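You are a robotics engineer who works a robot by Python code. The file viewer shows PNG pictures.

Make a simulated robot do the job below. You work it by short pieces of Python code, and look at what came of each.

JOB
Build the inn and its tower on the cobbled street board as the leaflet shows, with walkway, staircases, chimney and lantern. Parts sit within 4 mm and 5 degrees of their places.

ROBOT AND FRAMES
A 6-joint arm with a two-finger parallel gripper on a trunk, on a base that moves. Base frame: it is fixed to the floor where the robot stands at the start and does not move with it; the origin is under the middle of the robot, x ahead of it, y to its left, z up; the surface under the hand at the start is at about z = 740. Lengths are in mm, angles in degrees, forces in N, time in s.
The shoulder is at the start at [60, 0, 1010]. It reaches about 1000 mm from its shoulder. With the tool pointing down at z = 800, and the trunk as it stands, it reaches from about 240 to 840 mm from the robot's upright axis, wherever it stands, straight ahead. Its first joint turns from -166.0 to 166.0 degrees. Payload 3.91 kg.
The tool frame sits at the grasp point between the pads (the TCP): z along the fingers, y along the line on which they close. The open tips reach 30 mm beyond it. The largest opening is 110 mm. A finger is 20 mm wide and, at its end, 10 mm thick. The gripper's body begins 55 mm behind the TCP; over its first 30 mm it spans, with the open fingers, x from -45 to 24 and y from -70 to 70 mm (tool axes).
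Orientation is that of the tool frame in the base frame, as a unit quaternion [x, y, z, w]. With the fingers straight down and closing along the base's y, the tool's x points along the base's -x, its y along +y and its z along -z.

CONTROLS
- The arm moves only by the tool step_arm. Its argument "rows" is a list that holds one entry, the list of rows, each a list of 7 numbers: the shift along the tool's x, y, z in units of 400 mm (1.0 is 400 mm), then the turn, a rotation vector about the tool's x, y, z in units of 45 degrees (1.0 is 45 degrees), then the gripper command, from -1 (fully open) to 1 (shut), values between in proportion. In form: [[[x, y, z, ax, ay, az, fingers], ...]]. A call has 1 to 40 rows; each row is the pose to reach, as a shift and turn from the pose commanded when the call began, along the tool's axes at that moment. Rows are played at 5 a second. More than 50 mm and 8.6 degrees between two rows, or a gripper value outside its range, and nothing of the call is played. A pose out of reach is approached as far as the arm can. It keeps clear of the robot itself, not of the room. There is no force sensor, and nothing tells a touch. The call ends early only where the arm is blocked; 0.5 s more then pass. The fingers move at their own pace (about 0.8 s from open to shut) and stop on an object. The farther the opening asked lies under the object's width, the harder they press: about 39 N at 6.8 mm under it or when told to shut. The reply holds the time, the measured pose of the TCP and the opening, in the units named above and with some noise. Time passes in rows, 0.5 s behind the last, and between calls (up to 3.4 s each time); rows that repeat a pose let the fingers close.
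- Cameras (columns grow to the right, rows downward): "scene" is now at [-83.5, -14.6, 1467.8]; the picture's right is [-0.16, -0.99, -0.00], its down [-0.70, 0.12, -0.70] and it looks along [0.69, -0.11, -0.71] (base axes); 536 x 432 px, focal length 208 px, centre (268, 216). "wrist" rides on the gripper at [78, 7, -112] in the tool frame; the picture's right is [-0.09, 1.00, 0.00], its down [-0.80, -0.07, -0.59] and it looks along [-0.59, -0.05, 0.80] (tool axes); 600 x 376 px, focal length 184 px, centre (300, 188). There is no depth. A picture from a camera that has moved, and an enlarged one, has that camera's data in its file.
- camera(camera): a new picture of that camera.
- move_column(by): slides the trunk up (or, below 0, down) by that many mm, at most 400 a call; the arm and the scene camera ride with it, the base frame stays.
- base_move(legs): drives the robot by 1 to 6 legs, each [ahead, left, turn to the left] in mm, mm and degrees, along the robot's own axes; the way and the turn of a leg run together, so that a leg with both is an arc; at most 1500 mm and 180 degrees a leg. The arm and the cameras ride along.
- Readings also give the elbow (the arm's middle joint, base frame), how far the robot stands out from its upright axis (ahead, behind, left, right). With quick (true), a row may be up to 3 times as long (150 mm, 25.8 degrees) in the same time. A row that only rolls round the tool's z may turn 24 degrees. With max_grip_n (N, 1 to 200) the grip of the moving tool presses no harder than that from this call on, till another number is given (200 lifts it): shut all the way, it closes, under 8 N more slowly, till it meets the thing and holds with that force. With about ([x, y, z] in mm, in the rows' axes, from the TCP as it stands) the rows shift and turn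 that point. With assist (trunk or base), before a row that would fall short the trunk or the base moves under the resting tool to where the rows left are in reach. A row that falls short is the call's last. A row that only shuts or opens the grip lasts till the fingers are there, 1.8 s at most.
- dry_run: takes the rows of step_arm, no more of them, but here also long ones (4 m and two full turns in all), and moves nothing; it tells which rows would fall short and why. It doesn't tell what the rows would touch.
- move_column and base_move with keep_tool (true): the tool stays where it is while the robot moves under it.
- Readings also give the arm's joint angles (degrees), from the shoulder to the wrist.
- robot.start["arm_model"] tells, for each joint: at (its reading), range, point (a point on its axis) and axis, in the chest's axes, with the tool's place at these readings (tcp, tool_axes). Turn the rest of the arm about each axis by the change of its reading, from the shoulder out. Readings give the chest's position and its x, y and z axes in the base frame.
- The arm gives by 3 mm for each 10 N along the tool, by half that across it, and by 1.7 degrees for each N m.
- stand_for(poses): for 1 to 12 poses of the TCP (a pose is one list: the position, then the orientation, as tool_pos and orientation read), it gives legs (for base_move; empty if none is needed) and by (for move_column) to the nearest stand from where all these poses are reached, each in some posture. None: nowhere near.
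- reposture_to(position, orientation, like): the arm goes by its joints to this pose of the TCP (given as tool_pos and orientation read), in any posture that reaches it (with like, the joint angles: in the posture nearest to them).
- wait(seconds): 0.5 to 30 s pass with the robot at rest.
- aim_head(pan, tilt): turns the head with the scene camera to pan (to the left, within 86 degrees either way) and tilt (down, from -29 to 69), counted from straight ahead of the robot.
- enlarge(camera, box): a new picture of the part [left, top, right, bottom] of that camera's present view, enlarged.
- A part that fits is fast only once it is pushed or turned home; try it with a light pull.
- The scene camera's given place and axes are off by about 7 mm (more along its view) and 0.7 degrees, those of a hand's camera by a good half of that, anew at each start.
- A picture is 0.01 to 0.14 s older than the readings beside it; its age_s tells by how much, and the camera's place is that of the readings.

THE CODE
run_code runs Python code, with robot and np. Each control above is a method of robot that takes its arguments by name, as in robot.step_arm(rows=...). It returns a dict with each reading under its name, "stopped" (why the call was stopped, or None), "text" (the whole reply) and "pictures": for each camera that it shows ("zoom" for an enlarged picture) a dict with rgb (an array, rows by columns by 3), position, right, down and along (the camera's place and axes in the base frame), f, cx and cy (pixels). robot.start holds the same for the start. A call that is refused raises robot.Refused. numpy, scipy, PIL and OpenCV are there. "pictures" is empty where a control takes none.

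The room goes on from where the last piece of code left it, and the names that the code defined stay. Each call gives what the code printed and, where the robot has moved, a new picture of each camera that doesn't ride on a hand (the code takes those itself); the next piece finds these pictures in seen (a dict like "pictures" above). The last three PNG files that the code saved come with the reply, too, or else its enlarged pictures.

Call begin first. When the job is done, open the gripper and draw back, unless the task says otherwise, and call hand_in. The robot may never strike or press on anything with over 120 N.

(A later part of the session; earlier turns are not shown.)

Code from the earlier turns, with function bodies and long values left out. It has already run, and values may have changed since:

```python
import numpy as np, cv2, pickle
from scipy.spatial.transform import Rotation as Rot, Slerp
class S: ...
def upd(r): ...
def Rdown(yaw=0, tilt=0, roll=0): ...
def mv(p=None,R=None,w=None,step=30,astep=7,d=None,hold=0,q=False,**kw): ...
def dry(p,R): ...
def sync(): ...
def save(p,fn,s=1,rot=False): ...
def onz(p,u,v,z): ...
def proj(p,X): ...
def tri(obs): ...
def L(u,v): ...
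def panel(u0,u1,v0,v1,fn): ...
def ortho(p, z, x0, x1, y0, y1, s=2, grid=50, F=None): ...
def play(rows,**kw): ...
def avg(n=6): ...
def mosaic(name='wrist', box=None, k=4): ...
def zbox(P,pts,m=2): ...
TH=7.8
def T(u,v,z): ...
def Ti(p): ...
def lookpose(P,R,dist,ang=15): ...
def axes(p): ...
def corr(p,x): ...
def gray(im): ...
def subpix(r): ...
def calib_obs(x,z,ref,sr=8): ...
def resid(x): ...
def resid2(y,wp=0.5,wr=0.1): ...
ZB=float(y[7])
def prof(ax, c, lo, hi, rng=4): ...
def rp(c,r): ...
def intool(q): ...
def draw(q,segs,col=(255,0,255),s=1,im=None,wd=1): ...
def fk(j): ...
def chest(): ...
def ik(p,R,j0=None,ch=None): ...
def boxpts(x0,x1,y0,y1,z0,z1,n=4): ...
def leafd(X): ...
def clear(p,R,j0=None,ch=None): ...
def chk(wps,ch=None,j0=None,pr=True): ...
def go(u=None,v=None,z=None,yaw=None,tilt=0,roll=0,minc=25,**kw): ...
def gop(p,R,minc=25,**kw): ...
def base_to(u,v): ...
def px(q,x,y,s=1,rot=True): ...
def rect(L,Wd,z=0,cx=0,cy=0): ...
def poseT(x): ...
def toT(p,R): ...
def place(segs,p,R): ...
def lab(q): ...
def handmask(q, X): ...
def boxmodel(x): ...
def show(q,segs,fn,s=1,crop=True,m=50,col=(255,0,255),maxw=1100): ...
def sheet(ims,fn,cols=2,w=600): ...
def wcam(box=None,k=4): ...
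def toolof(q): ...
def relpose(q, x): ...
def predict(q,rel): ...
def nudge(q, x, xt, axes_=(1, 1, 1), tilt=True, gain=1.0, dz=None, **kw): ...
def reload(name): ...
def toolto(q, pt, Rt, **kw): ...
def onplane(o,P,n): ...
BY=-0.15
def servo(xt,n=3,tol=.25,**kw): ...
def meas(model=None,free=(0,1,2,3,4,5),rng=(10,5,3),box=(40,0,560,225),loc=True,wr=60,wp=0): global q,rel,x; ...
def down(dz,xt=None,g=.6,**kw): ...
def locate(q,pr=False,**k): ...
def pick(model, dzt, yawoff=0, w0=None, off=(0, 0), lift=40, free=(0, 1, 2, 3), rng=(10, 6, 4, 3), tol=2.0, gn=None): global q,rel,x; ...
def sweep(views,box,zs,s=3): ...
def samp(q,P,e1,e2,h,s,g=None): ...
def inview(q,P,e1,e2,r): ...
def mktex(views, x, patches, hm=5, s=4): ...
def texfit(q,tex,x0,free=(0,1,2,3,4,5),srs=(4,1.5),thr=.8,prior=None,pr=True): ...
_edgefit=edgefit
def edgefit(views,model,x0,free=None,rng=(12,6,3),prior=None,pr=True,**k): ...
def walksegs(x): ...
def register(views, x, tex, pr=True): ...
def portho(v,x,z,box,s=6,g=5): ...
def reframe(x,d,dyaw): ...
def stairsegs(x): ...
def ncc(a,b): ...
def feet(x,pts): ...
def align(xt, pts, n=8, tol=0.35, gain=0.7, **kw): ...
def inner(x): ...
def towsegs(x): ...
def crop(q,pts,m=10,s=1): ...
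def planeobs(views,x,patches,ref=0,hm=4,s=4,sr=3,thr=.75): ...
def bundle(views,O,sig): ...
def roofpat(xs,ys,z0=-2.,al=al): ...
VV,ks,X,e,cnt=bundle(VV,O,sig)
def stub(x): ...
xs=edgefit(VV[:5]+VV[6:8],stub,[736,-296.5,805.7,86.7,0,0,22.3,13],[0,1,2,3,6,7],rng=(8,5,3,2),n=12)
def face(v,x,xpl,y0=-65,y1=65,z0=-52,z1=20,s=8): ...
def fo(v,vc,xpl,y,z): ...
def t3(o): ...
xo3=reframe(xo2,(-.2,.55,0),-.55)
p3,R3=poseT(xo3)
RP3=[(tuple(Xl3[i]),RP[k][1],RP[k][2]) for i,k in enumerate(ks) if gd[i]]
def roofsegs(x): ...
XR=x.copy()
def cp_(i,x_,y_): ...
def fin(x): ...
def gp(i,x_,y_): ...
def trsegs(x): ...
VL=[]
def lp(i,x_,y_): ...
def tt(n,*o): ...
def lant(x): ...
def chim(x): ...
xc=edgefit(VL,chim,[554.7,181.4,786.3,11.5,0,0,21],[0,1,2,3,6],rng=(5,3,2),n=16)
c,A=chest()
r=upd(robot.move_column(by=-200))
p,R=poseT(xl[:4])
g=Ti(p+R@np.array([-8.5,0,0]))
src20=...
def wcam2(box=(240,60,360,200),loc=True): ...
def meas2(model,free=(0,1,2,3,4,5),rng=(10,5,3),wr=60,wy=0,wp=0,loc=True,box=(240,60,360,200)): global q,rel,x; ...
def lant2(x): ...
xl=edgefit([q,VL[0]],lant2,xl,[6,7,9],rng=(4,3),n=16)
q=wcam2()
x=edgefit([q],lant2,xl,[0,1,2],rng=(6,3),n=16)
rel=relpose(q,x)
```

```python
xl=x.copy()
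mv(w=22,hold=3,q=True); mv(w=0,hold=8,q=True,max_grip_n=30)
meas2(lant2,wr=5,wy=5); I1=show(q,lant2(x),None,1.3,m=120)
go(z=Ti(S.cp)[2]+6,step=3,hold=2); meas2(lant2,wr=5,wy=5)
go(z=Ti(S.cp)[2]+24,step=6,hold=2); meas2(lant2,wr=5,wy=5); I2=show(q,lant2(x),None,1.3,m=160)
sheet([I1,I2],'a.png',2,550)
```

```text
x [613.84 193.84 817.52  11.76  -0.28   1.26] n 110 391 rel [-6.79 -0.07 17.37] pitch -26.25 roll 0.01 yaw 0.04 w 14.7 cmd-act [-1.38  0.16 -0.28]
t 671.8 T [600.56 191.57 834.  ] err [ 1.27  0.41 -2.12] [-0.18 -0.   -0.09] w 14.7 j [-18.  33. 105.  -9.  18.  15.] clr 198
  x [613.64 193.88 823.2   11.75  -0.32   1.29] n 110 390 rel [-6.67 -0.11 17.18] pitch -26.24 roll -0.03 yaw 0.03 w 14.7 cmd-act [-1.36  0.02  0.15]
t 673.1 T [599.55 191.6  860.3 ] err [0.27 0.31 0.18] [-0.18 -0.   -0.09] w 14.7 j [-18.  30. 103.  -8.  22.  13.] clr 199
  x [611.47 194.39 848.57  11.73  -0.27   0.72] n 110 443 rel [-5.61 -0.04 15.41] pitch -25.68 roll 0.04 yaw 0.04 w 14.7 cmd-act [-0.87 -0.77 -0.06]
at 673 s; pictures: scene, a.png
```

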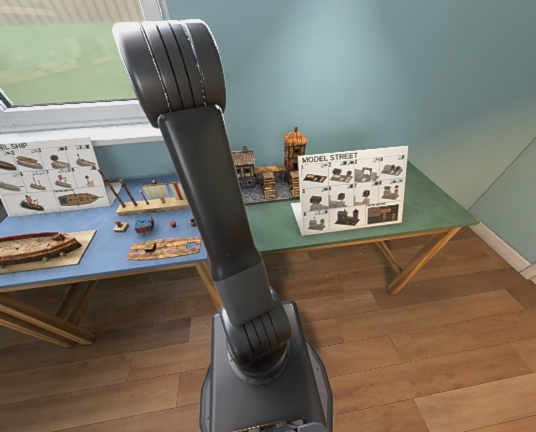

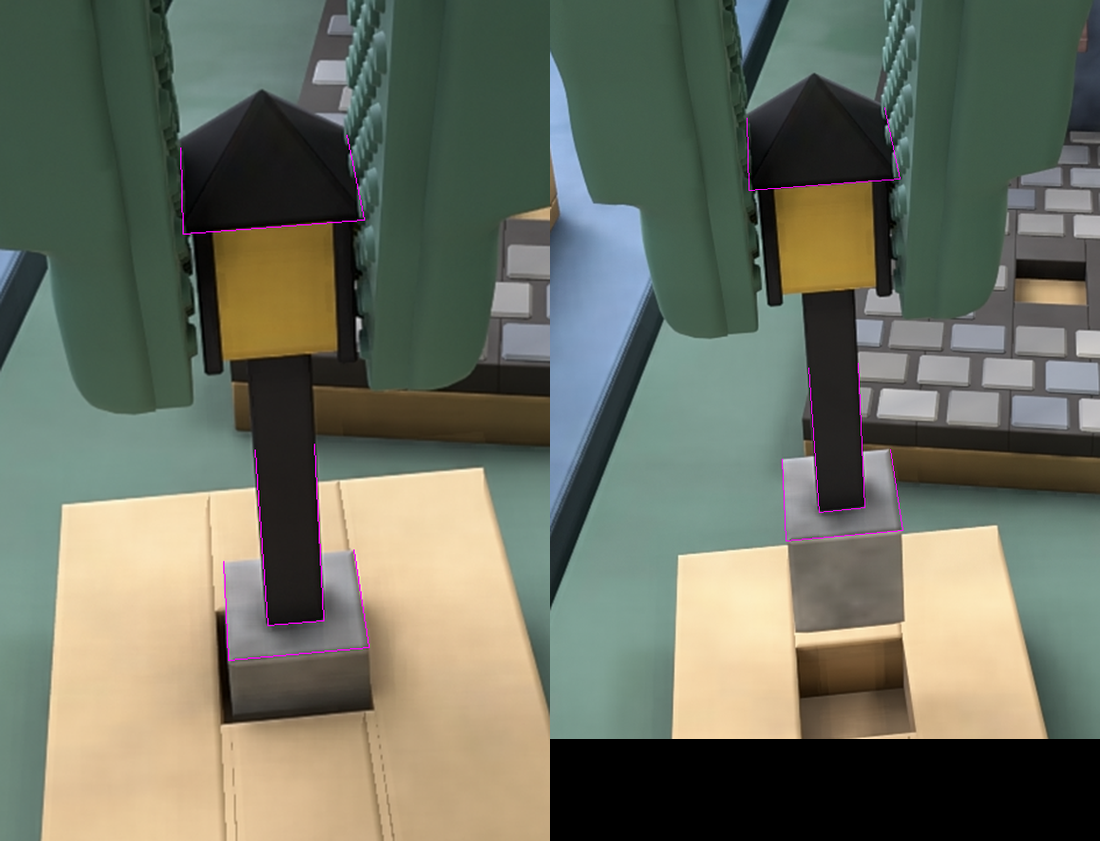

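```python
def lant3(x):
    c,b,zb,pw,hb=x[6:11]; c/=2;b/=2;pw/=2
    sg=[((-c,c*.85,0),(-c,-c*.85,0)),((-b,b,zb),(-b,-b,zb)),((-b,b,zb),(b,b,zb)),((-b,-b,zb),(b,-b,zb)),((-pw,pw,zb),(-pw,-pw,zb)),((-pw,pw,zb),(-pw,pw,-28)),((-pw,-pw,zb),(-pw,-pw,-28)),
        ((-b,b,zb),(-b,b,zb-hb)),((-b,-b,zb),(-b,-b,zb-hb)),((-b,b,zb-hb),(-b,-b,zb-hb)),((b,b,zb),(b,pw*1.3,zb)),((b,-b,zb),(b,-pw*1.3,zb))]
    return place(sg,*poseT(x[:6]))
Rt=Rdown(TH+11.73+0.0,25)
rel0=(np.array([-3.59,0.0,12.48]),None)
print(xl)
x=np.r_[x[:10],17.]
pit=-25.0
def fixrel(y,yaw,pit,roll=0): 
    return (np.array([-3.59,y,12.48]), Rdown(0,-pit).T@Rot.from_euler('zx',[yaw,roll],degrees=True).as_matrix())
def relmodel(z):
    # z: y,yaw,pitch,roll,hb,dx,dz
    r=fixrel(z[0],z[1],z[2],z[3]); r=(r[0]+np.array([z[5],0,z[6]]),r[1]); xx=np.r_[predict(q,r),xl[6:10],z[4]]; return lant3(xx)
z=_edgefit([q],relmodel,[0,0,-25,0,17,0,0],[0,2,3,4],rng=(14,8,4,3),n=16)
z2=_edgefit([q],relmodel,z,[0,2,3,4,5],rng=(4,3),n=16)
z3=_edgefit([q],relmodel,z,[0,1,2,3,4,5,6],rng=(4,3),n=16)
show(q,relmodel(z),'a.png',2,m=60)
```

```text
[609.29 193.47 820.13  12.04   0.05  -0.06  15.85  14.29 -50.86   5.77]
fit [  0.42   0.   -24.56  -0.59  15.89   0.     0.  ] n [189] med px 0.50 
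fit [  0.4    0.   -24.87  -0.57  15.89  -0.26   0.  ] n [189] med px 0.40 
fit [ -0.1    0.43 -26.04   0.02  16.43  -2.7    4.08] n [192] med px 0.22
at 673 s; pictures: a.png
```

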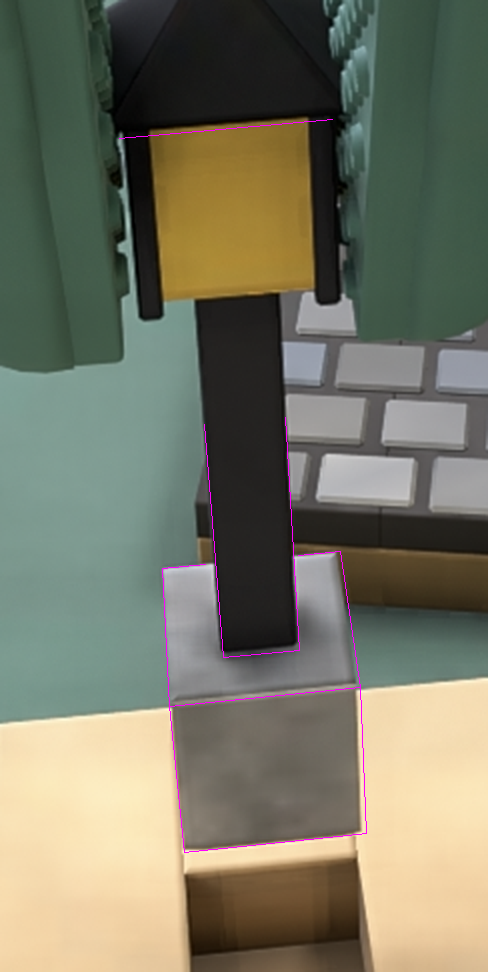

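```python
def relmodel(z):
    r=fixrel(z[0],z[1],z[2],z[3]); r=(r[0]+np.array([z[5],0,z[6]]),r[1]); xx=np.r_[predict(q,r),xl[6],z[7],xl[8],z[8],z[4]]; return lant3(xx)
z=_edgefit([q],relmodel,[0,0,-24.7,0,16,0,0,13.9,5.7],[0,2,3,4,5,7,8],rng=(6,4,3),n=16)
ZL=z.copy()
def measL(loc=True):
    global q,x,rel,ZL
    q=wcam2(loc=loc); ZL=_edgefit([q],relmodel,ZL,[0,2,3,5],rng=(6,3),n=16,pr=False)
    r=fixrel(*ZL[:4]); rel=(r[0]+np.array([ZL[5],0,ZL[6]]),r[1]); x=np.r_[predict(q,rel),xl[6],ZL[7],xl[8],ZL[8],ZL[4]]
    print('  x',x[:6],'foot',feet(x,[(0,0,xl[8]-ZL[4])])[0],q['n'],'z',ZL[[0,2,3,5]],'cmd-act',Ti(S.cp-toolof(q)[0]))
measL()
HL=-xl[8]+ZL[4]; print('cap above foot',HL)
go(620,185,870); go(706.4,165.2,860,0,25,hold=2); measL()
xt=np.array([714.9,165.2,ZB+HL+12,BY,0,0]); nudge(q,x,xt,hold=3,step=8); measL()
HOLE=[[T(a,b,ZB-.4),T(c,d,ZB-.4)] for (a,b,_),(c,d,_) in rect(14.8,14.8,0,714.9,165.2)]
show(q,list(lant3(x))+HOLE,'a.png',1.6,m=100)
```

```text
fit [  0.21   0.   -24.75  -0.24  16.3   -0.28   0.    13.9    5.84] n [192] med px 0.12 
  x [608.64 194.06 850.49  11.69  -0.28  -0.23] foot [608.91 193.73 783.32] 435 z [  0.21 -24.75  -0.24  -0.28] cmd-act [-0.85 -0.76 -0.06]
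cap above foot 67.16447794072147
t 673.7 T [619.98 185.98 869.5 ] err [-0.16  0.97 -0.5 ] [-0.2   0.13 -0.11] w 14.7 j [-16.  31.  99.  -5.  26.   9.] clr 192
t 674.9 T [706.95 166.6  860.  ] err [0.36 1.46 0.  ] [ 0.09 -0.34 -0.15] w 14.7 j [-13.  40.  86. -12.  30.  22.] clr 186
  x [716.06 166.42 849.54  -0.08  -0.08  -0.45] foot [716.59 166.33 782.38] 440 z [  0.13 -24.74  -0.15  -0.27] cmd-act [-0.85 -1.1   0.81]
  nudge [ -1.09  -1.23 -14.23] [ 0.02  0.46 -0.07]
  x [714.95 164.95 835.43  -0.09  -0.06   0.14] foot [714.79 164.88 768.27] 438 z [  0.17 -24.77  -0.19  -0.27] cmd-act [-0.93 -0.79  0.6 ]
at 676 s; pictures: scene, a.png
```

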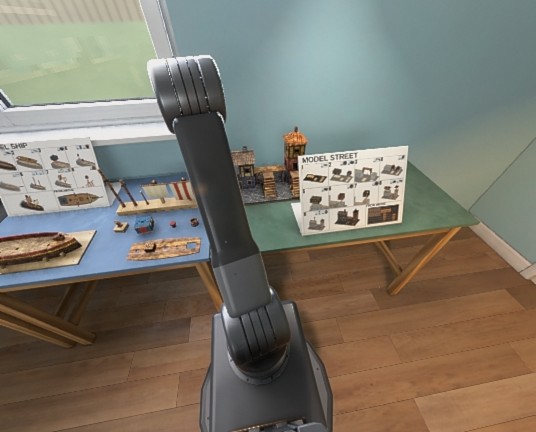

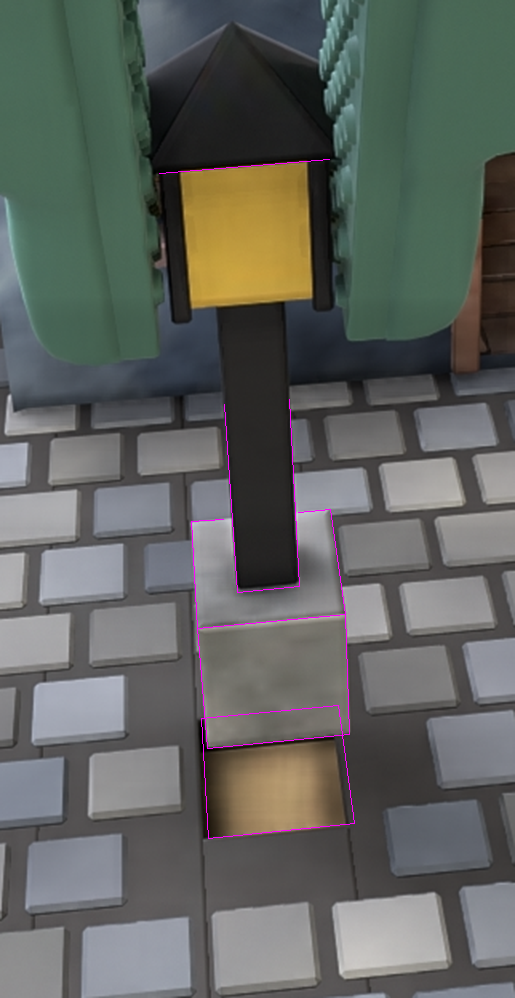

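```python
def footL(): return feet(x,[(0,0,-HL)])[0]
def trim(ft,foot,measf,tol=.22,n=8,g=.7):
    for i in range(n):
        d=np.array(ft)-foot()
        if np.abs(d[:2]).max()<tol and abs(d[2])<.7: return True
        if abs(d[2])<.5: d[2]=0
        d[:2]*=g
        mv(d=T(*d),q=True,hold=3,step=6); measf()
    return False
FT=np.array([714.9,165.3,757.2])
print(trim(FT,footL,measL))
for i in range(7):
    z0=footL()[2]; d=(FT-footL())*.5 if z0>755.5 else np.zeros(3); d[2]=-1.6
    mv(d=T(*d),q=True,hold=2); measL(); a=z0-footL()[2]; print('  sank %.2f'%a)
    if Ti(S.cp-toolof(q)[0])[2]<-1.6: break
show(q,list(lant3(x))+HOLE,'a.png',1.3,m=100)
```

```text
x [714.98 164.96 824.42  -0.07  -0.08   0.14] foot [714.82 164.86 757.26] 428 z [  0.19 -24.75  -0.21  -0.27] cmd-act [-0.88 -0.49  0.54]
  x [715.01 165.01 824.43  -0.07  -0.08   0.13] foot [714.85 164.91 757.27] 429 z [  0.19 -24.75  -0.21  -0.27] cmd-act [-0.86 -0.23  0.54]
  x [715.76 165.27 824.65  -0.07  -0.08   0.16] foot [715.57 165.19 757.48] 419 z [  0.19 -24.76  -0.2   -0.27] cmd-act [-1.58 -0.23  0.32]
  x [714.6  165.92 824.87  -0.06  -0.11   0.11] foot [714.48 165.79 757.7 ] 424 z [  0.21 -24.72  -0.24  -0.27] cmd-act [-0.89 -0.77  0.1 ]
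  x [715.12 165.6  824.11  -0.07  -0.07   0.13] foot [714.97 165.52 756.94] 426 z [  0.18 -24.75  -0.19  -0.27] cmd-act [-1.11 -0.82  0.36]
True
  x [714.89 165.26 822.26  -0.06   0.07  -0.51] foot [715.48 165.34 755.1 ] 422 z [  0.15 -24.13  -0.14  -0.34] cmd-act [-0.84 -0.61  0.64]
  sank 1.85
  x [714.98 165.77 820.85  -0.07  -0.1    0.13] foot [714.83 165.65 753.68] 414 z [  0.2  -24.76  -0.21  -0.27] cmd-act [-1.   -1.08  0.42]
  sank 1.41
  x [715.17 165.29 819.62  -0.07   0.03   0.28] foot [714.84 165.33 752.45] 414 z [  0.17 -24.79  -0.16  -0.26] cmd-act [-1.22 -0.62  0.03]
  sank 1.23
  x [714.96 165.45 819.56  -0.09  -0.08   0.09] foot [714.85 165.35 752.4 ] 410 z [  0.16 -24.79  -0.16  -0.26] cmd-act [-0.97 -0.8  -1.49]
  sank 0.05
  x [715.01 165.25 819.51  -0.05   0.07   0.12] foot [714.87 165.33 752.35] 411 z [  0.18 -24.81  -0.16  -0.27] cmd-act [-1.03 -0.57 -3.04]
  sank 0.05
at 684 s; pictures: scene, a.png
```

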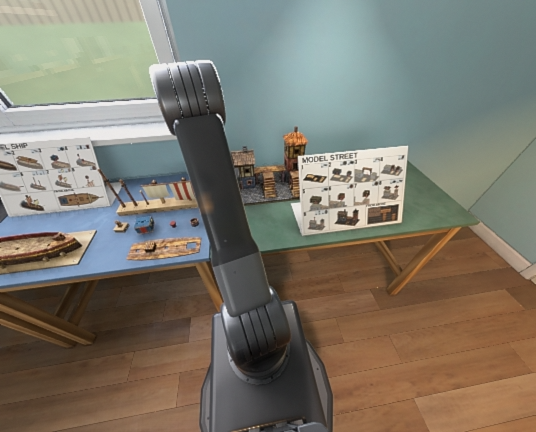

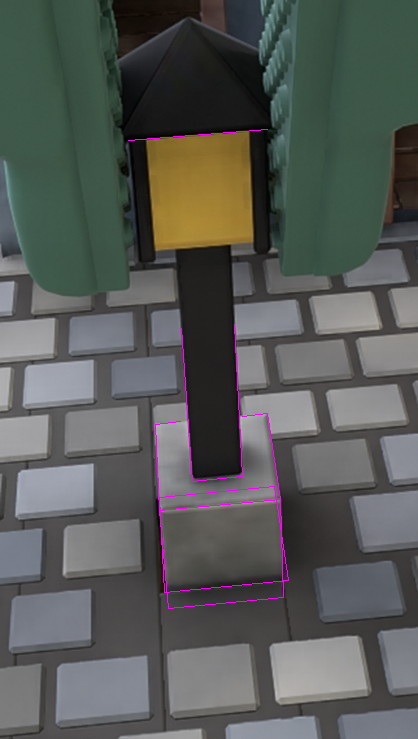

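```python
mv(d=[0,0,-2.5],q=True,hold=2); measL()
mv(d=[0,0,5.2],q=True,hold=2); measL()
mv(w=40,hold=6,q=True)
mv(d=-45*S.cR[:,2],q=True,step=8,hold=2)
q=wcam2(); XL=_edgefit([q],lant3,x,[0,1,2,4,5],rng=(8,4,3),n=16); Q1=q
show(q,list(lant3(XL)),'a.png',1.6,m=150)
```

```text
x [714.66 165.42 819.49  -0.07  -0.07  -0.18] foot [714.86 165.35 752.33] 414 z [  0.17 -24.82  -0.16  -0.27] cmd-act [-0.62 -0.77 -5.47]
  x [714.97 165.57 819.59  -0.1   -0.14   0.12] foot [714.84 165.4  752.42] 412 z [  0.17 -24.82  -0.17  -0.27] cmd-act [-0.99 -0.93 -0.41]
fit [713.3  165.43 820.79  -0.1    0.04  -0.41  15.85  13.9  -50.86   5.84  16.3 ] n [187] med px 0.18
at 689 s; pictures: scene, a.png
```

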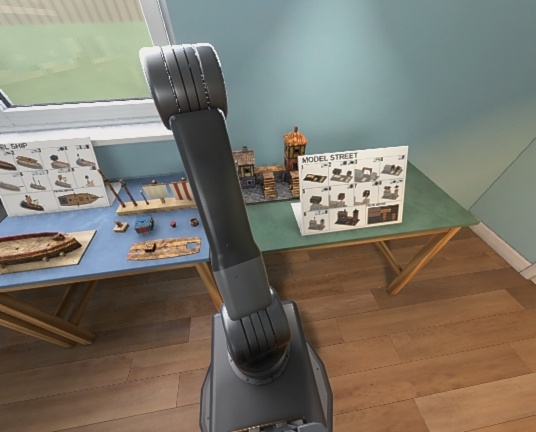

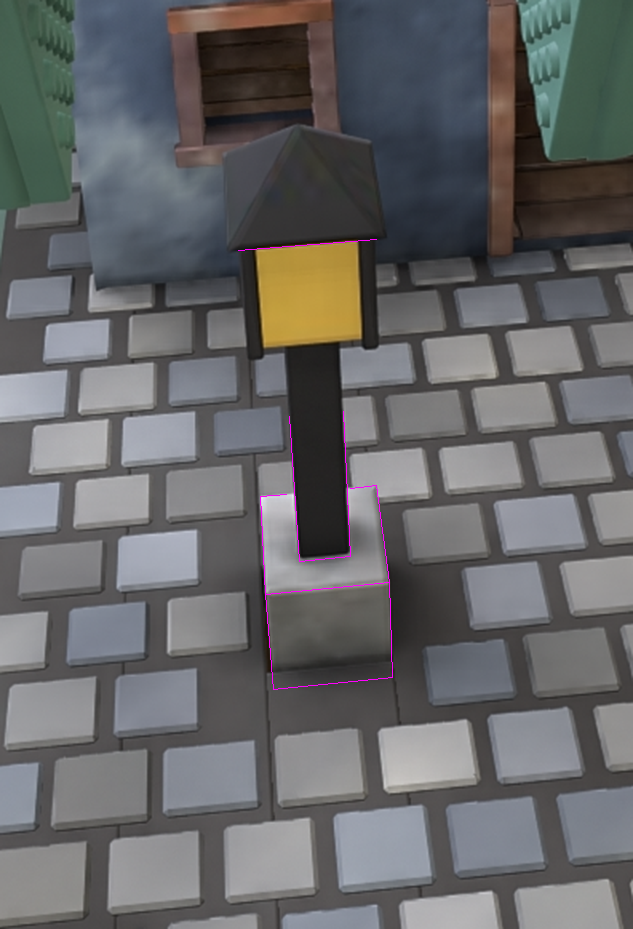

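```python
def chim2(x):
    h=x[6]/2; H=x[7]
    sg=[((-h,h,0),(-h,-h,0)),((-h,h,0),(h,h,0)),((-h,-h,0),(h,-h,0)),((h,h,0),(h,h*.6,0)),((h,-h,0),(h,-h*.6,0))]
    return place(sg,*poseT(x[:6]))
go(660,170,900); p,R=poseT(xc[:4]); g=Ti(p+R@np.array([-5.2,0,0]))
go(g[0],g[1],890,xc[3],15,w=46); go(g[0]-6,g[1]-1.3,838,hold=2)
q=wcam2(); QC1=q; x=edgefit([q],chim,xc,[0,1,3],rng=(10,5,3),n=16); print(x[:3]-xc[:3],q['n'])
I1=show(q,chim(x),None,2,m=150)
if np.abs(x[:2]-xc[:2]).max()<2:
    toolto(q,p+R@np.array([-5.2,0,12.2+10]),Rdown(TH+xc[3],15),hold=2,step=8); q=wcam2()
    toolto(q,p+R@np.array([-5.2,0,12.2]),Rdown(TH+xc[3],15),hold=2,step=6); q=wcam2(); QC2=q
    x=edgefit([q],chim,xc,[0,1,3],rng=(10,5,3),n=16); rel=relpose(q,x); print(rel[0],q['n'])
I2=show(q,chim(x),None,2,m=150); sheet([I1,I2],'a.png',2,550)
```

```text
t 690.2 T [661.19 170.04 899.3 ] err [ 1.18  0.2  -0.7 ] [ 0.02 -0.1  -0.08] w 39.7 j [-15.  32.  92. -12.  33.  24.] clr 188
t 691.6 T [550.86 181.72 889.9 ] err [ 1.36  1.41 -0.1 ] [ 0.05 -0.16  0.08] w 45.6 j [-18.  23. 103.  -3.  39.   8.] clr 191
t 692.7 T [542.72 181.22 837.5 ] err [-0.87  1.91 -0.5 ] [ 0.05 -0.16  0.08] w 45.6 j [-18.  29. 107.  -3.  29.   9.] clr 194
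fit [555.35 181.96 785.3   11.89   0.     0.    22.  ] n [56] med px 0.25 
[0.95 0.34 0.  ] 328
t 694.0 T [549.55 180.99 806.5 ] err [ 1.31  1.39 -1.2 ] [ 0.05 -0.16  0.18] w 45.6 j [-18.  33. 108.  -4.  24.   9.] clr 191
t 694.9 T [547.88 180.62 797.6 ] err [-0.04  0.79 -0.11] [-0.02 -0.05 -0.19] w 45.6 j [-18.  34. 108.  -4.  23.  10.] clr 190
fit [555.2  181.89 785.3   11.84   0.     0.    22.  ] n [61] med px 0.43 
[-2.48  0.72 13.12] 102
at 695 s; pictures: scene, a.png
```

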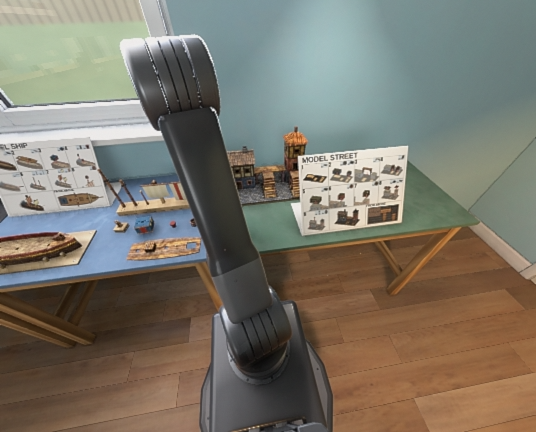

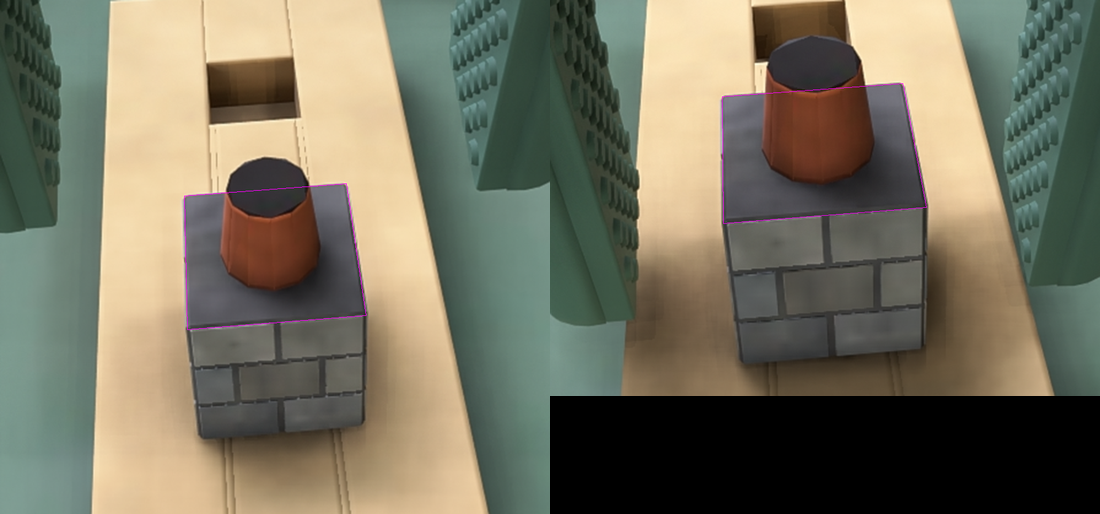

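```python
xc=edgefit(VL+[QC1,QC2],chim,x,[0,1,2,3,6],rng=(4,3,2),n=16)
for v in VL+[QC1,QC2]: print(edgefit([v],chim,xc,[0,1],rng=(4,3),n=16,pr=False)[:2]-xc[:2])
e=relpose(q,xc)[0]; mv(d=S.cR[:,1]*(e[1]-.15),q=True,hold=3)
q=wcam2(); x=edgefit([q],chim,xc,[0,1],rng=(6,3),n=16); rel=relpose(q,x); RC0=rel; print(rel[0],np.degrees(np.arcsin(rel[1][0,2])))
h=xc[6]/2
CP=[((-h,b,c),(0,-1,0),(0,0,1)) for b in np.arange(-7,7.1,1.75) for c in np.arange(-19,-3,2)]+[((a,b,0),(1,0,0),(0,1,0)) for a,b in[(-5,0),(-4,3),(-4,-3),(-2,5),(-2,-5)]]
TC=mktex([q],x,CP,hm=3,s=8); print(len(TC['pat']))
mv(w=28,hold=3,q=True); mv(w=0,hold=8,q=True)
def measC(loc=True,free=(0,1,2,3,4,5)):
    global q,x,rel
    q=wcam2(loc=loc); tp,tR=toolof(q)
    def prior(xx):
        p,R=poseT(xx[:6]); Rr=tR.T@R; d=tR.T@(p-tp)-RC0[0]; return [10*np.degrees(Rr[1,2]),10*np.degrees(Rr[1,0]),1*np.degrees(Rr[0,2]-RC0[1][0,2]),d[0]*2,d[2]*2]
    x=x.copy(); x[:6]=predict(q,rel); x=texfit(q,TC,x,free,srs=(2,1),prior=prior,pr=False); rel=relpose(q,x)
    print('  x',x[:6],int(S.O[0][0].sum()),q['n'],'rel',rel[0],'pitch %.2f'%np.degrees(np.arcsin(rel[1][0,2])),'w',S.w,'cmd-act',Ti(S.cp-tp))
measC()
go(z=Ti(S.cp)[2]+6,step=3,hold=2); go(z=Ti(S.cp)[2]+24,step=6,hold=2); measC()
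show(q,chim(x),'a.png',2,m=200)
```

```text
fit [554.48 181.72 785.97  12.15   0.     0.    21.93] n [64, 64, 59, 64, 54, 61] med px 0.35 
[-0.18  0.02]
[ 0.04 -0.42]
[ 0.19 -0.83]
[-0.05  0.04]
[0.33 0.12]
[0.   0.01]
fit [554.64 181.76 785.97  12.15   0.     0.    21.93] n [60] med px 0.33 
[-2.27  0.   12.64] -15.096109564058372
77
  x [554.56 181.97 786.09  11.87  -0.12   0.35] 65 107 rel [-2.05  0.03 12.51] pitch -15.12 w 20.9 cmd-act [-1.81 -0.52  0.04]
t 700.9 T [549.35 181.73 803.7 ] err [ 1.45  1.58 -0.01] [-0.19  0.27 -0.19] w 20.9 j [-18.  34. 108.  -4.  24.  10.] clr 191
t 702.2 T [548.13 181.69 827.1 ] err [ 0.25  1.38 -0.61] [-0.27  0.14 -0.32] w 20.9 j [-18.  30. 107.  -4.  28.  10.] clr 193
  x [553.97 182.06 816.32  11.89  -0.14   0.54] 59 325 rel [-2.05  0.04 12.55] pitch -15.31 w 20.9 cmd-act [-1.22 -0.6  -0.22]
at 702 s; pictures: scene, a.png
```

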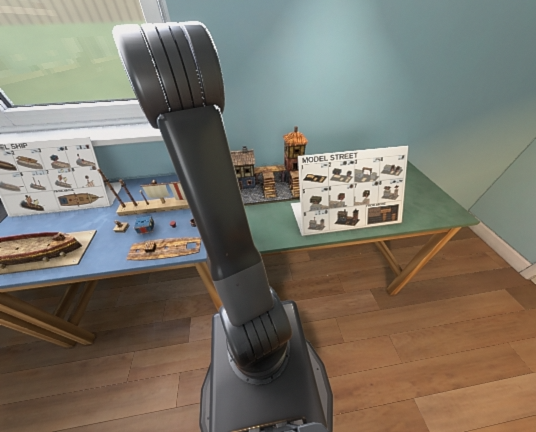

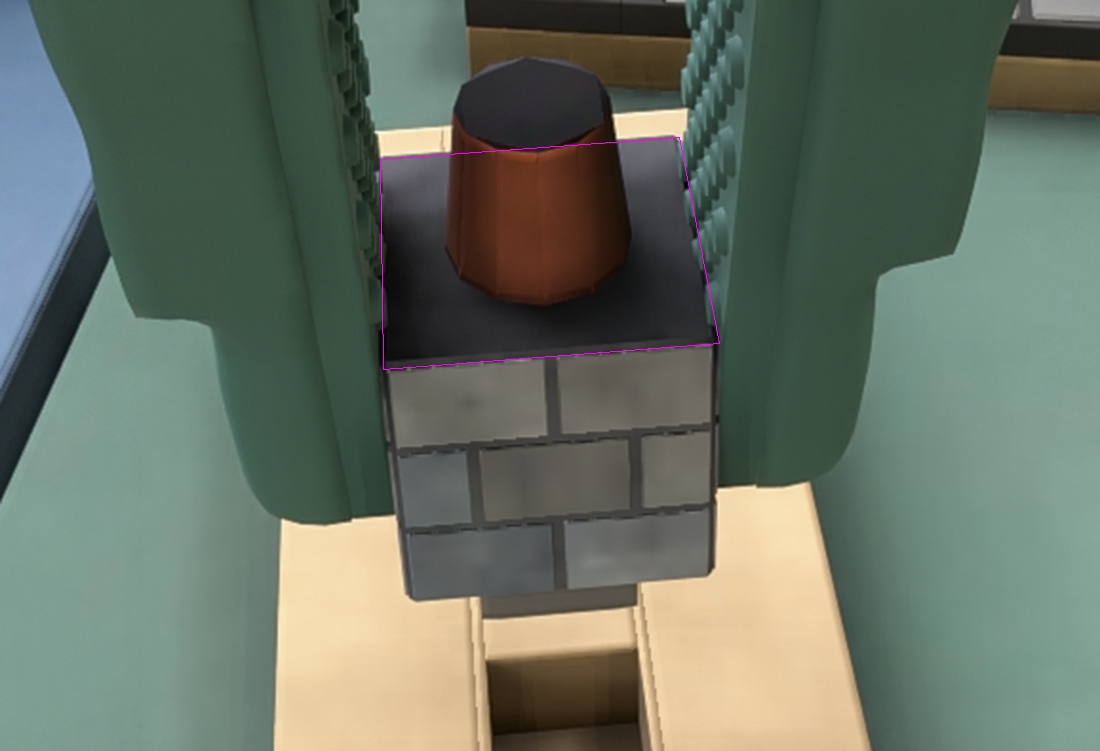

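```python
def peg(x):
    w=x[7]/2; H=x[8]
    return place([((-w,w,-H),(-w,-w,-H)),((-w,w,-H+1.5),(-w,w,-H)),((-w,-w,-H+1.5),(-w,-w,-H))],*poseT(x[:6]))
def cbot(x): h=x[6]/2; return place([((-h,h,-x[9]),(-h,-h,-x[9]))],*poseT(x[:6]))
xp=_edgefit([q],peg,np.r_[x[:7],11.5,32.5,23.5],[7,8],rng=(10,5,3),n=16); xp=_edgefit([q],cbot,xp,[9],rng=(6,3),n=16)
I1=show(q,list(peg(xp))+list(cbot(xp))+list(chim(xp)),None,2,m=60)
go(600,160,950); go(700,90,1040,0,15); go(818,75.7,1025,hold=2); measC()
XS=np.r_[feet(XR,[(44.55,-.1,13.8)])[0],XR[3]+90,0,0,22.58,12.51]; print(XS)
def stubv(x):
    a,b=x[6]/2,x[7]/2
    return place(rect(2*b,2*b)+[((-a,a,0),(a,a,0)),((-a,-a,0),(a,-a,0)),((a,a,0),(a,-a,0))],*poseT(x[:6]))
xs_=_edgefit([q],stubv,XS,[0,1],rng=(8,4,3),n=16)
I2=show(q,list(stubv(xs_))+list(chim(x)),None,2,m=100); sheet([I1,I2],'a.png',2,550)
```

```text
fit [553.97 182.06 816.32  11.89  -0.14   0.54  21.93  11.7   32.13  23.5 ] n [48] med px 0.20 
fit [553.97 182.06 816.32  11.89  -0.14   0.54  21.93  11.7   32.13  23.19] n [15] med px 0.07 
t 703.6 T [601.67 159.92 948.3 ] err [ 1.67  0.15 -1.7 ] [-0.08  0.29 -0.18] w 20.9 j [-13.  24.  90.  -1.  51.   2.] clr 178
t 705.4 T [ 700.88   90.62 1038.6 ] err [ 0.79  0.73 -1.4 ] [ 0.03  0.14 -0.16] w 20.9 j [-5. 31. 64. -1. 70.  5.] clr 144
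t 706.8 T [ 817.41   74.76 1025.3 ] err [-0.46 -1.01  0.3 ] [ 0.01  0.14 -0.04] w 20.9 j [-2. 49. 37. -1. 79.  3.] clr 158
  x [ 823.9    75.29 1013.29   -0.12    0.16    0.41] 57 60 rel [-2.02  0.04 12.49] pitch -15.28 w 20.9 cmd-act [-0.74  0.46  0.16]
[823.22  75.7  945.52  -0.3    0.     0.    22.58  12.51]
fit [823.64  75.82 945.52  -0.3    0.     0.    22.58  12.51] n [112] med px 0.66
at 707 s; pictures: scene, a.png
```

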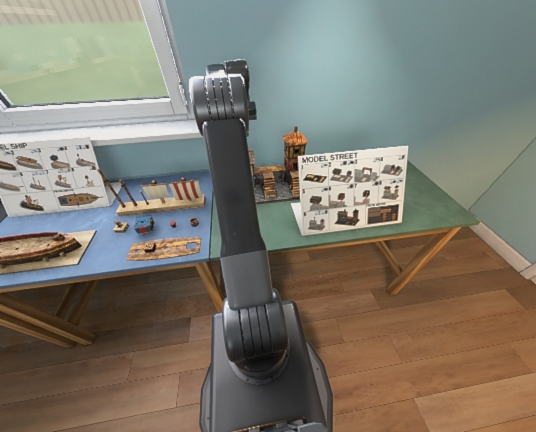

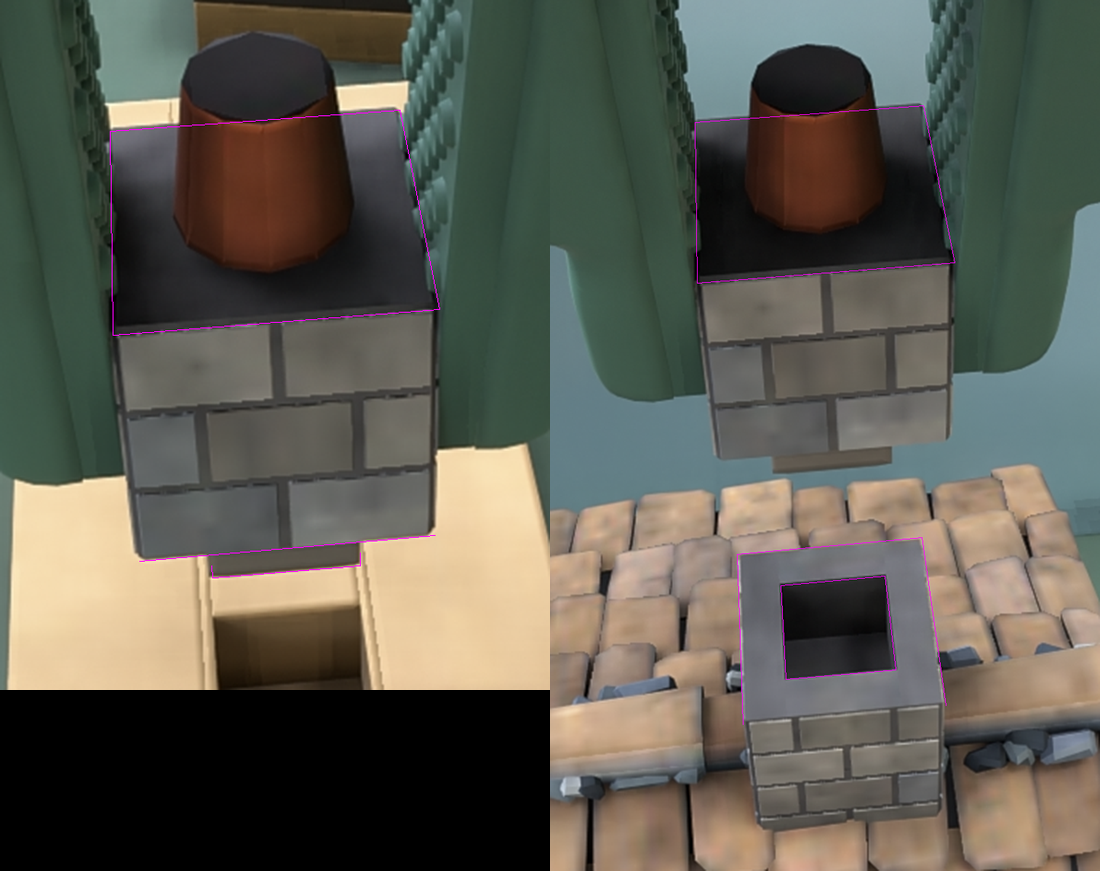

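```python
TRm=mktex([VV[0],VV[1],VV[2],VV[7]],xo3,RP3,hm=5)
sl=R3.T@(T(*xs[:3])-p3); print('stub in roof frame',sl)
def wrap(): return S.wide
xr_=texfit(S.wide,TRm,XR,(0,1,2,3,4,5),prior=lambda xx:[(xx[4]-XR[4])*5,(xx[5]-XR[5])*5],thr=.75)
print(feet(xr_,[sl])[0]); print(_edgefit([q],stubv,np.r_[feet(xr_,[sl])[0],XS[3:]],[0,1],rng=(4,3),n=16)[:3])
TRn=mktex([S.wide],xr_,RP3,hm=5)
PEG=(0,0,-32.13)
def measS():
    global hole,xr_
    measC(); xr_=texfit(S.wide,TRn,xr_,(0,1,2,3,4,5),prior=lambda xx:[(xx[4]-XR[4])*3,(xx[5]-XR[5])*3],thr=.8,pr=False)
    hole=feet(xr_,[sl])[0]; print('     peg-hole',feet(x,[PEG])[0]-hole,'yaw %.2f'%(x[3]-xr_[3]-90),'tilt',x[4:6]-xr_[4:6],int(S.O[0][0].sum()))
def footC(): return feet(x,[PEG])[0]-hole
measS()
xt=np.r_[hole+[0,0,32.13+12],xr_[3]+90,0,0]; nudge(q,x,xt,hold=3,step=8); measS()
show(q,list(stubv(np.r_[hole,XS[3:]]))+list(chim(x)),'a.png',2,m=100)
```

```text
stub in roof frame [44.57 -0.12 13.78]
tex [823.84 120.47 932.12 -90.33   0.01   0.07] n 319 med px 0.32
[823.48  75.9  945.9 ]
fit [823.4   75.82 945.9   -0.3    0.     0.    22.58  12.51] n [112] med px 0.61 
[823.4   75.82 945.9 ]
  x [ 823.93   75.31 1013.27   -0.12    0.16    0.43] 57 60 rel [-2.03  0.04 12.49] pitch -15.29 w 20.9 cmd-act [-0.76  0.45  0.17]
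     peg-hole [ 0.2  -0.51 35.25] yaw 0.22 tilt [0.15 0.35] 351
  nudge [ -0.52   0.65 -23.29] [-0.1  -0.45 -0.22]
  x [823.47  77.1  989.17  -0.11   0.07  -0.13] 57 64 rel [-2.02  0.05 12.48] pitch -15.23 w 20.9 cmd-act [-0.74 -0.7   1.05]
     peg-hole [ 0.49  1.21 10.97] yaw 0.26 tilt [ 0.11 -0.08] 325
at 708 s; pictures: scene, a.png
```

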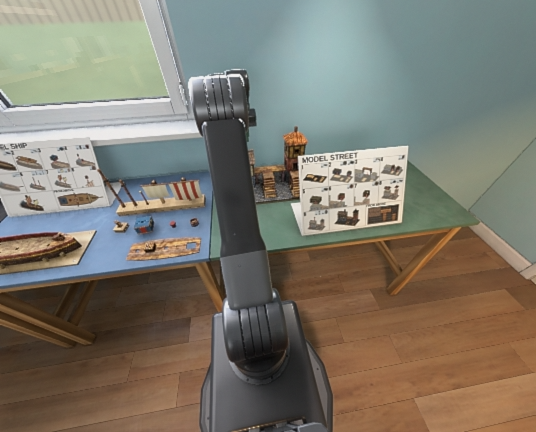

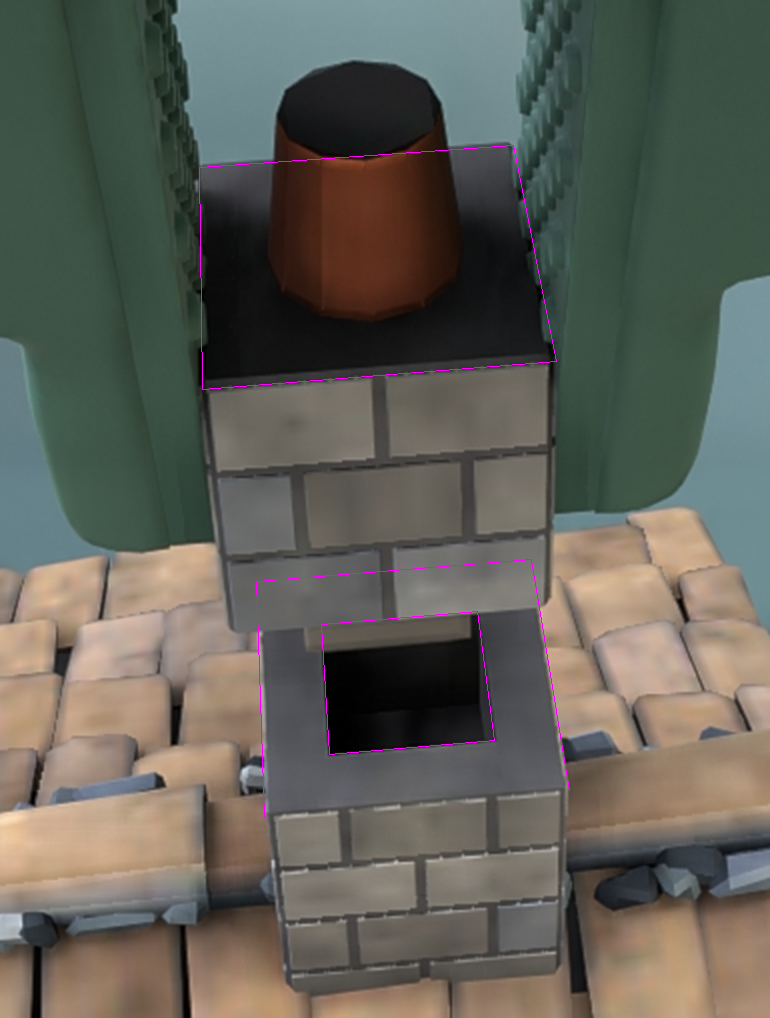

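```python
print(trim([0,0,5],footC,measS,tol=.4,n=2,g=.8))
print(trim([0,0,1.0],footC,measS,tol=.2,n=8))
show(q,list(stubv(np.r_[hole,XS[3:]]))[:4]+list(peg(np.r_[x[:7],11.7,32.13])),'a.png',4,m=70)
```

```text
x [823.66  75.47 982.93  -0.13   0.05   0.04] 57 64 rel [-2.02  0.05 12.49] pitch -15.30 w 20.9 cmd-act [-1.34 -0.05  1.3 ]
     peg-hole [ 0.23 -0.48  4.87] yaw 0.26 tilt [ 0.13 -0.01] 316
  x [823.53  76.16 983.33  -0.12   0.09   0.01] 57 65 rel [-2.    0.05 12.45] pitch -15.33 w 20.9 cmd-act [-1.41 -0.34  0.94]
     peg-hole [0.3  0.35 5.12] yaw 0.26 tilt [0.12 0.02] 315
False
  x [823.31  76.52 979.3   -0.12   0.05  -0.08] 57 65 rel [-2.01  0.04 12.47] pitch -15.31 w 20.9 cmd-act [-1.37 -0.96  0.83]
     peg-hole [0.38 0.56 1.15] yaw 0.26 tilt [0.13 0.  ] 307
  x [823.75  75.45 979.48  -0.12   0.12   0.12] 57 66 rel [-2.01  0.05 12.47] pitch -15.36 w 20.9 cmd-act [-2.1  -0.26  0.63]
     peg-hole [ 0.21 -0.27  1.3 ] yaw 0.26 tilt [0.13 0.05] 308
  x [823.05  76.01 978.5   -0.11   0.05   0.01] 57 71 rel [-2.03  0.05 12.5 ] pitch -15.28 w 20.9 cmd-act [-1.51 -0.65  1.59]
     peg-hole [-0.21  0.08  0.44] yaw 0.29 tilt [ 0.12 -0.03] 307
  x [823.12  76.2  979.62  -0.11   0.06   0.02] 57 71 rel [-2.03  0.05 12.5 ] pitch -15.29 w 20.9 cmd-act [-1.43 -0.88  1.04]
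     peg-hole [-0.14  0.27  1.51] yaw 0.29 tilt [ 0.13 -0.01] 307
  x [823.13  76.2  979.53  -0.12   0.05   0.01] 57 66 rel [-2.06  0.06 12.56] pitch -15.29 w 20.9 cmd-act [-1.31 -1.07  0.56]
     peg-hole [-0.12  0.26  1.46] yaw 0.29 tilt [ 0.11 -0.02] 307
  x [822.98  75.3  978.62  -0.12   0.07   0.02] 57 69 rel [-2.06  0.06 12.55] pitch -15.30 w 20.9 cmd-act [-1.07 -0.35  1.48]
     peg-hole [-0.26 -0.56  0.48] yaw 0.28 tilt [ 0.12 -0.01] 308
  x [823.6   75.57 979.74  -0.12   0.07  -0.01] 57 66 rel [-2.04  0.05 12.52] pitch -15.30 w 20.9 cmd-act [-1.53 -0.23  0.91]
     peg-hole [ 0.51 -0.33  1.54] yaw 0.30 tilt [0.14 0.  ] 310
  x [823.82  75.78 978.71  -0.12   0.06   0.03] 57 70 rel [-2.01  0.05 12.46] pitch -15.28 w 20.9 cmd-act [-2.17 -0.21  1.45]
     peg-hole [ 0.5  -0.13  0.61] yaw 0.30 tilt [ 0.14 -0.02] 307
False
at 717 s; pictures: scene, a.png
```

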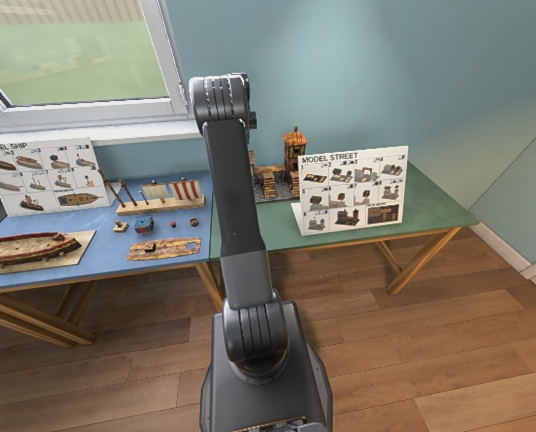

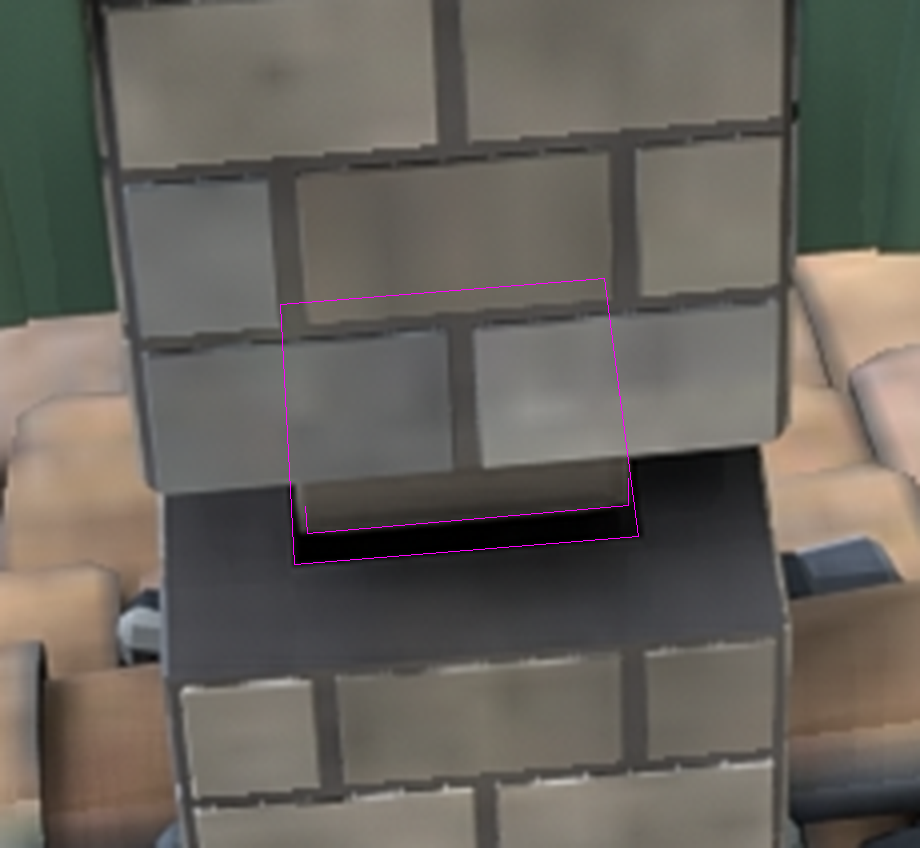

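```python
base=Ti(S.cp-toolof(q)[0])[2]; base=1.1
def press(): return base-Ti(S.cp-toolof(q)[0])[2]
for i in range(14):
    f=footC(); d=np.zeros(3)
    if f[2]>-.8:
        d[:2]=-f[:2]*.7-np.array([0,.05]); d[2]=-1.4 if press()<.9 else 0
    else:
        d[:2]=-f[:2]*.3; d[2]=-2.
    mv(d=T(*d),q=True,hold=2); measS(); print('     press %.1f'%press())
    if footC()[2]<-.8 and press()>2: break
show(q,list(chim(x)),'a.png',2,m=200)
```

```text
x [822.44  75.8  977.89  -0.12   0.11  -0.04] 57 66 rel [-2.04  0.05 12.53] pitch -15.31 w 20.9 cmd-act [-1.06 -0.18  0.82]
     peg-hole [-0.38  0.16 -0.45] yaw 0.33 tilt [0.12 0.01] 307
     press 0.3
  x [822.65  76.16 976.51  -0.13   0.05  -0.01] 57 73 rel [-2.    0.05 12.46] pitch -15.28 w 20.9 cmd-act [-1.08 -0.72  0.85]
     peg-hole [-0.41  0.16 -1.67] yaw 0.32 tilt [ 0.13 -0.01] 307
     press 0.2
  x [823.7   75.93 974.04  -0.12   0.1    0.12] 57 72 rel [-2.    0.05 12.45] pitch -15.30 w 20.9 cmd-act [-2.03 -0.53  1.32]
     peg-hole [-0.09 -0.08 -4.06] yaw 0.19 tilt [0.16 0.02] 305
     press -0.2
  x [822.83  75.37 972.31  -0.12   0.09  -0.11] 57 72 rel [-2.05  0.06 12.55] pitch -15.31 w 20.9 cmd-act [-1.01  0.07  0.99]
     peg-hole [-0.05 -0.45 -6.06] yaw 0.16 tilt [0.13 0.01] 303
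     press 0.1
  x [823.33  75.61 970.28  -0.11   0.1   -0.02] 57 72 rel [-2.06  0.06 12.56] pitch -15.30 w 20.9 cmd-act [-1.51 -0.04  1.01]
     peg-hole [ 0.01 -0.17 -7.98] yaw 0.16 tilt [ 0.13 -0.02] 300
     press 0.1
  x [823.26  76.03 969.32  -0.12  -0.02  -0.1 ] 57 72 rel [-2.02  0.05 12.49] pitch -15.26 w 20.9 cmd-act [-1.49 -0.44  0.03]
     peg-hole [ 0.03 -0.07 -8.74] yaw 0.17 tilt [ 0.08 -0.07] 300
     press 1.1
  x [823.23  76.01 969.22  -0.12  -0.04  -0.13] 57 72 rel [-2.06  0.05 12.56] pitch -15.29 w 20.9 cmd-act [-1.4  -0.41 -1.93]
     peg-hole [ 0.06 -0.04 -8.8 ] yaw 0.17 tilt [ 0.02 -0.1 ] 300
     press 3.0
at 722 s; pictures: scene, a.png
```

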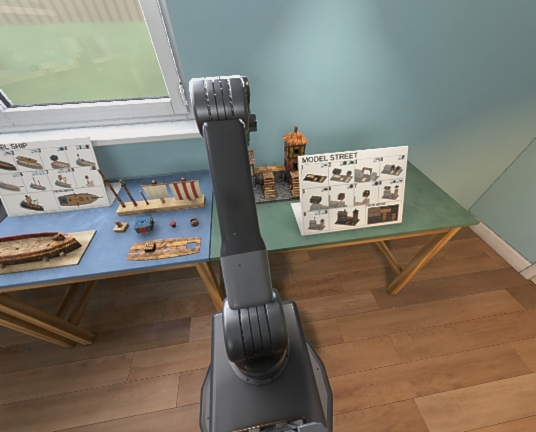

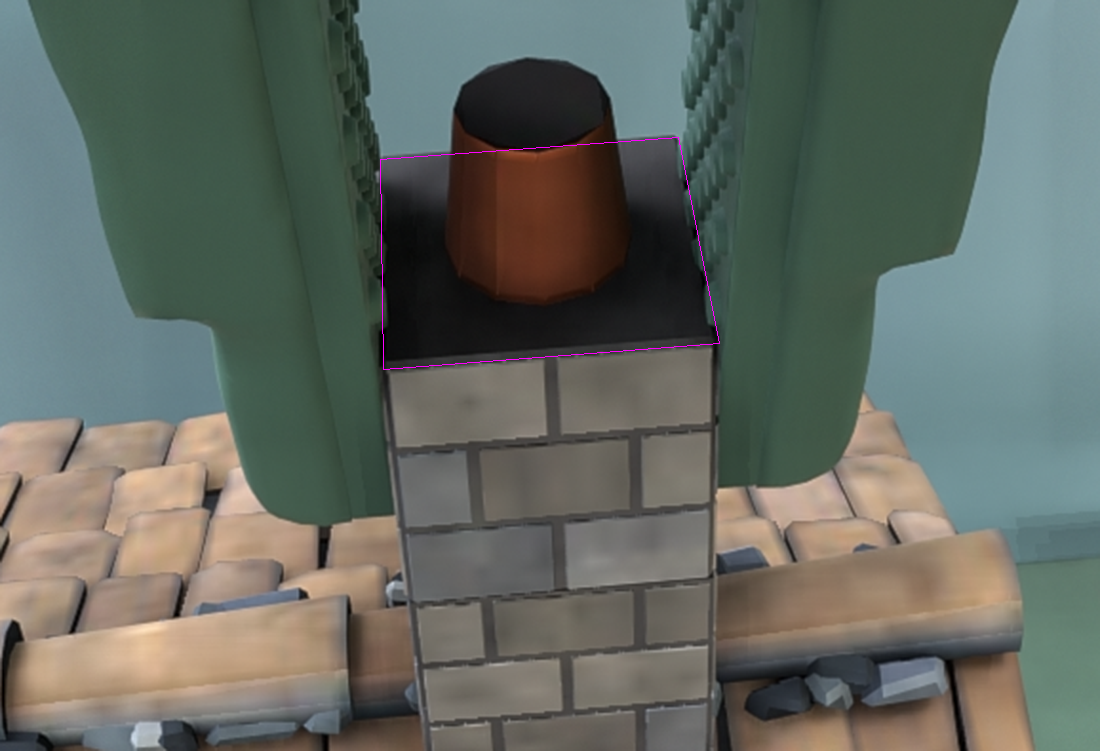

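```python
mv(d=[0,0,2.7],q=True,hold=1); mv(w=50,hold=6,q=True)
mv(d=-55*S.cR[:,2],q=True,step=10,hold=1)
go(690,40,1060,0,15,w=110); go(640,20,980,0,35,hold=2)
F1=locate(wcam([100,20,500,225],4),True); save(F1,'a.png',.75,True)
go(700,10,1080,0,0,hold=2)
F2=locate(wcam([100,0,500,225],4),True); save(F2,'b.png',.75,True)
```

```text
t 728.4 T [ 691.06   40.28 1059.5 ] err [ 1.01  0.43 -0.5 ] [ 0.03  0.03 -0.16] w 109.6 j [ 1. 30. 62.  0. 73. -0.] clr 103
t 730.1 T [640.72  19.83 979.1 ] err [ 0.74 -0.07 -0.9 ] [ 0.18  0.25 -0.04] w 109.6 j [ 4. 22. 92.  4. 32. -6.] clr 49
loc n 556 d [ 0.21 -0.63  0.28] [ 0.09 -0.01  0.  ] med px 0.10
t 731.7 T [ 702.39   10.98 1079.2 ] err [ 2.23  1.29 -0.8 ] [ 0.45  0.15 -0.12] w 109.6 j [ 4. 39. 44.  0. 97. -3.] clr 64
loc n 553 d [ 0.09 -0.42  0.2 ] [ 0.01 -0.22 -0.02] med px 0.07
at 732 s; pictures: scene, a.png, b.png
```

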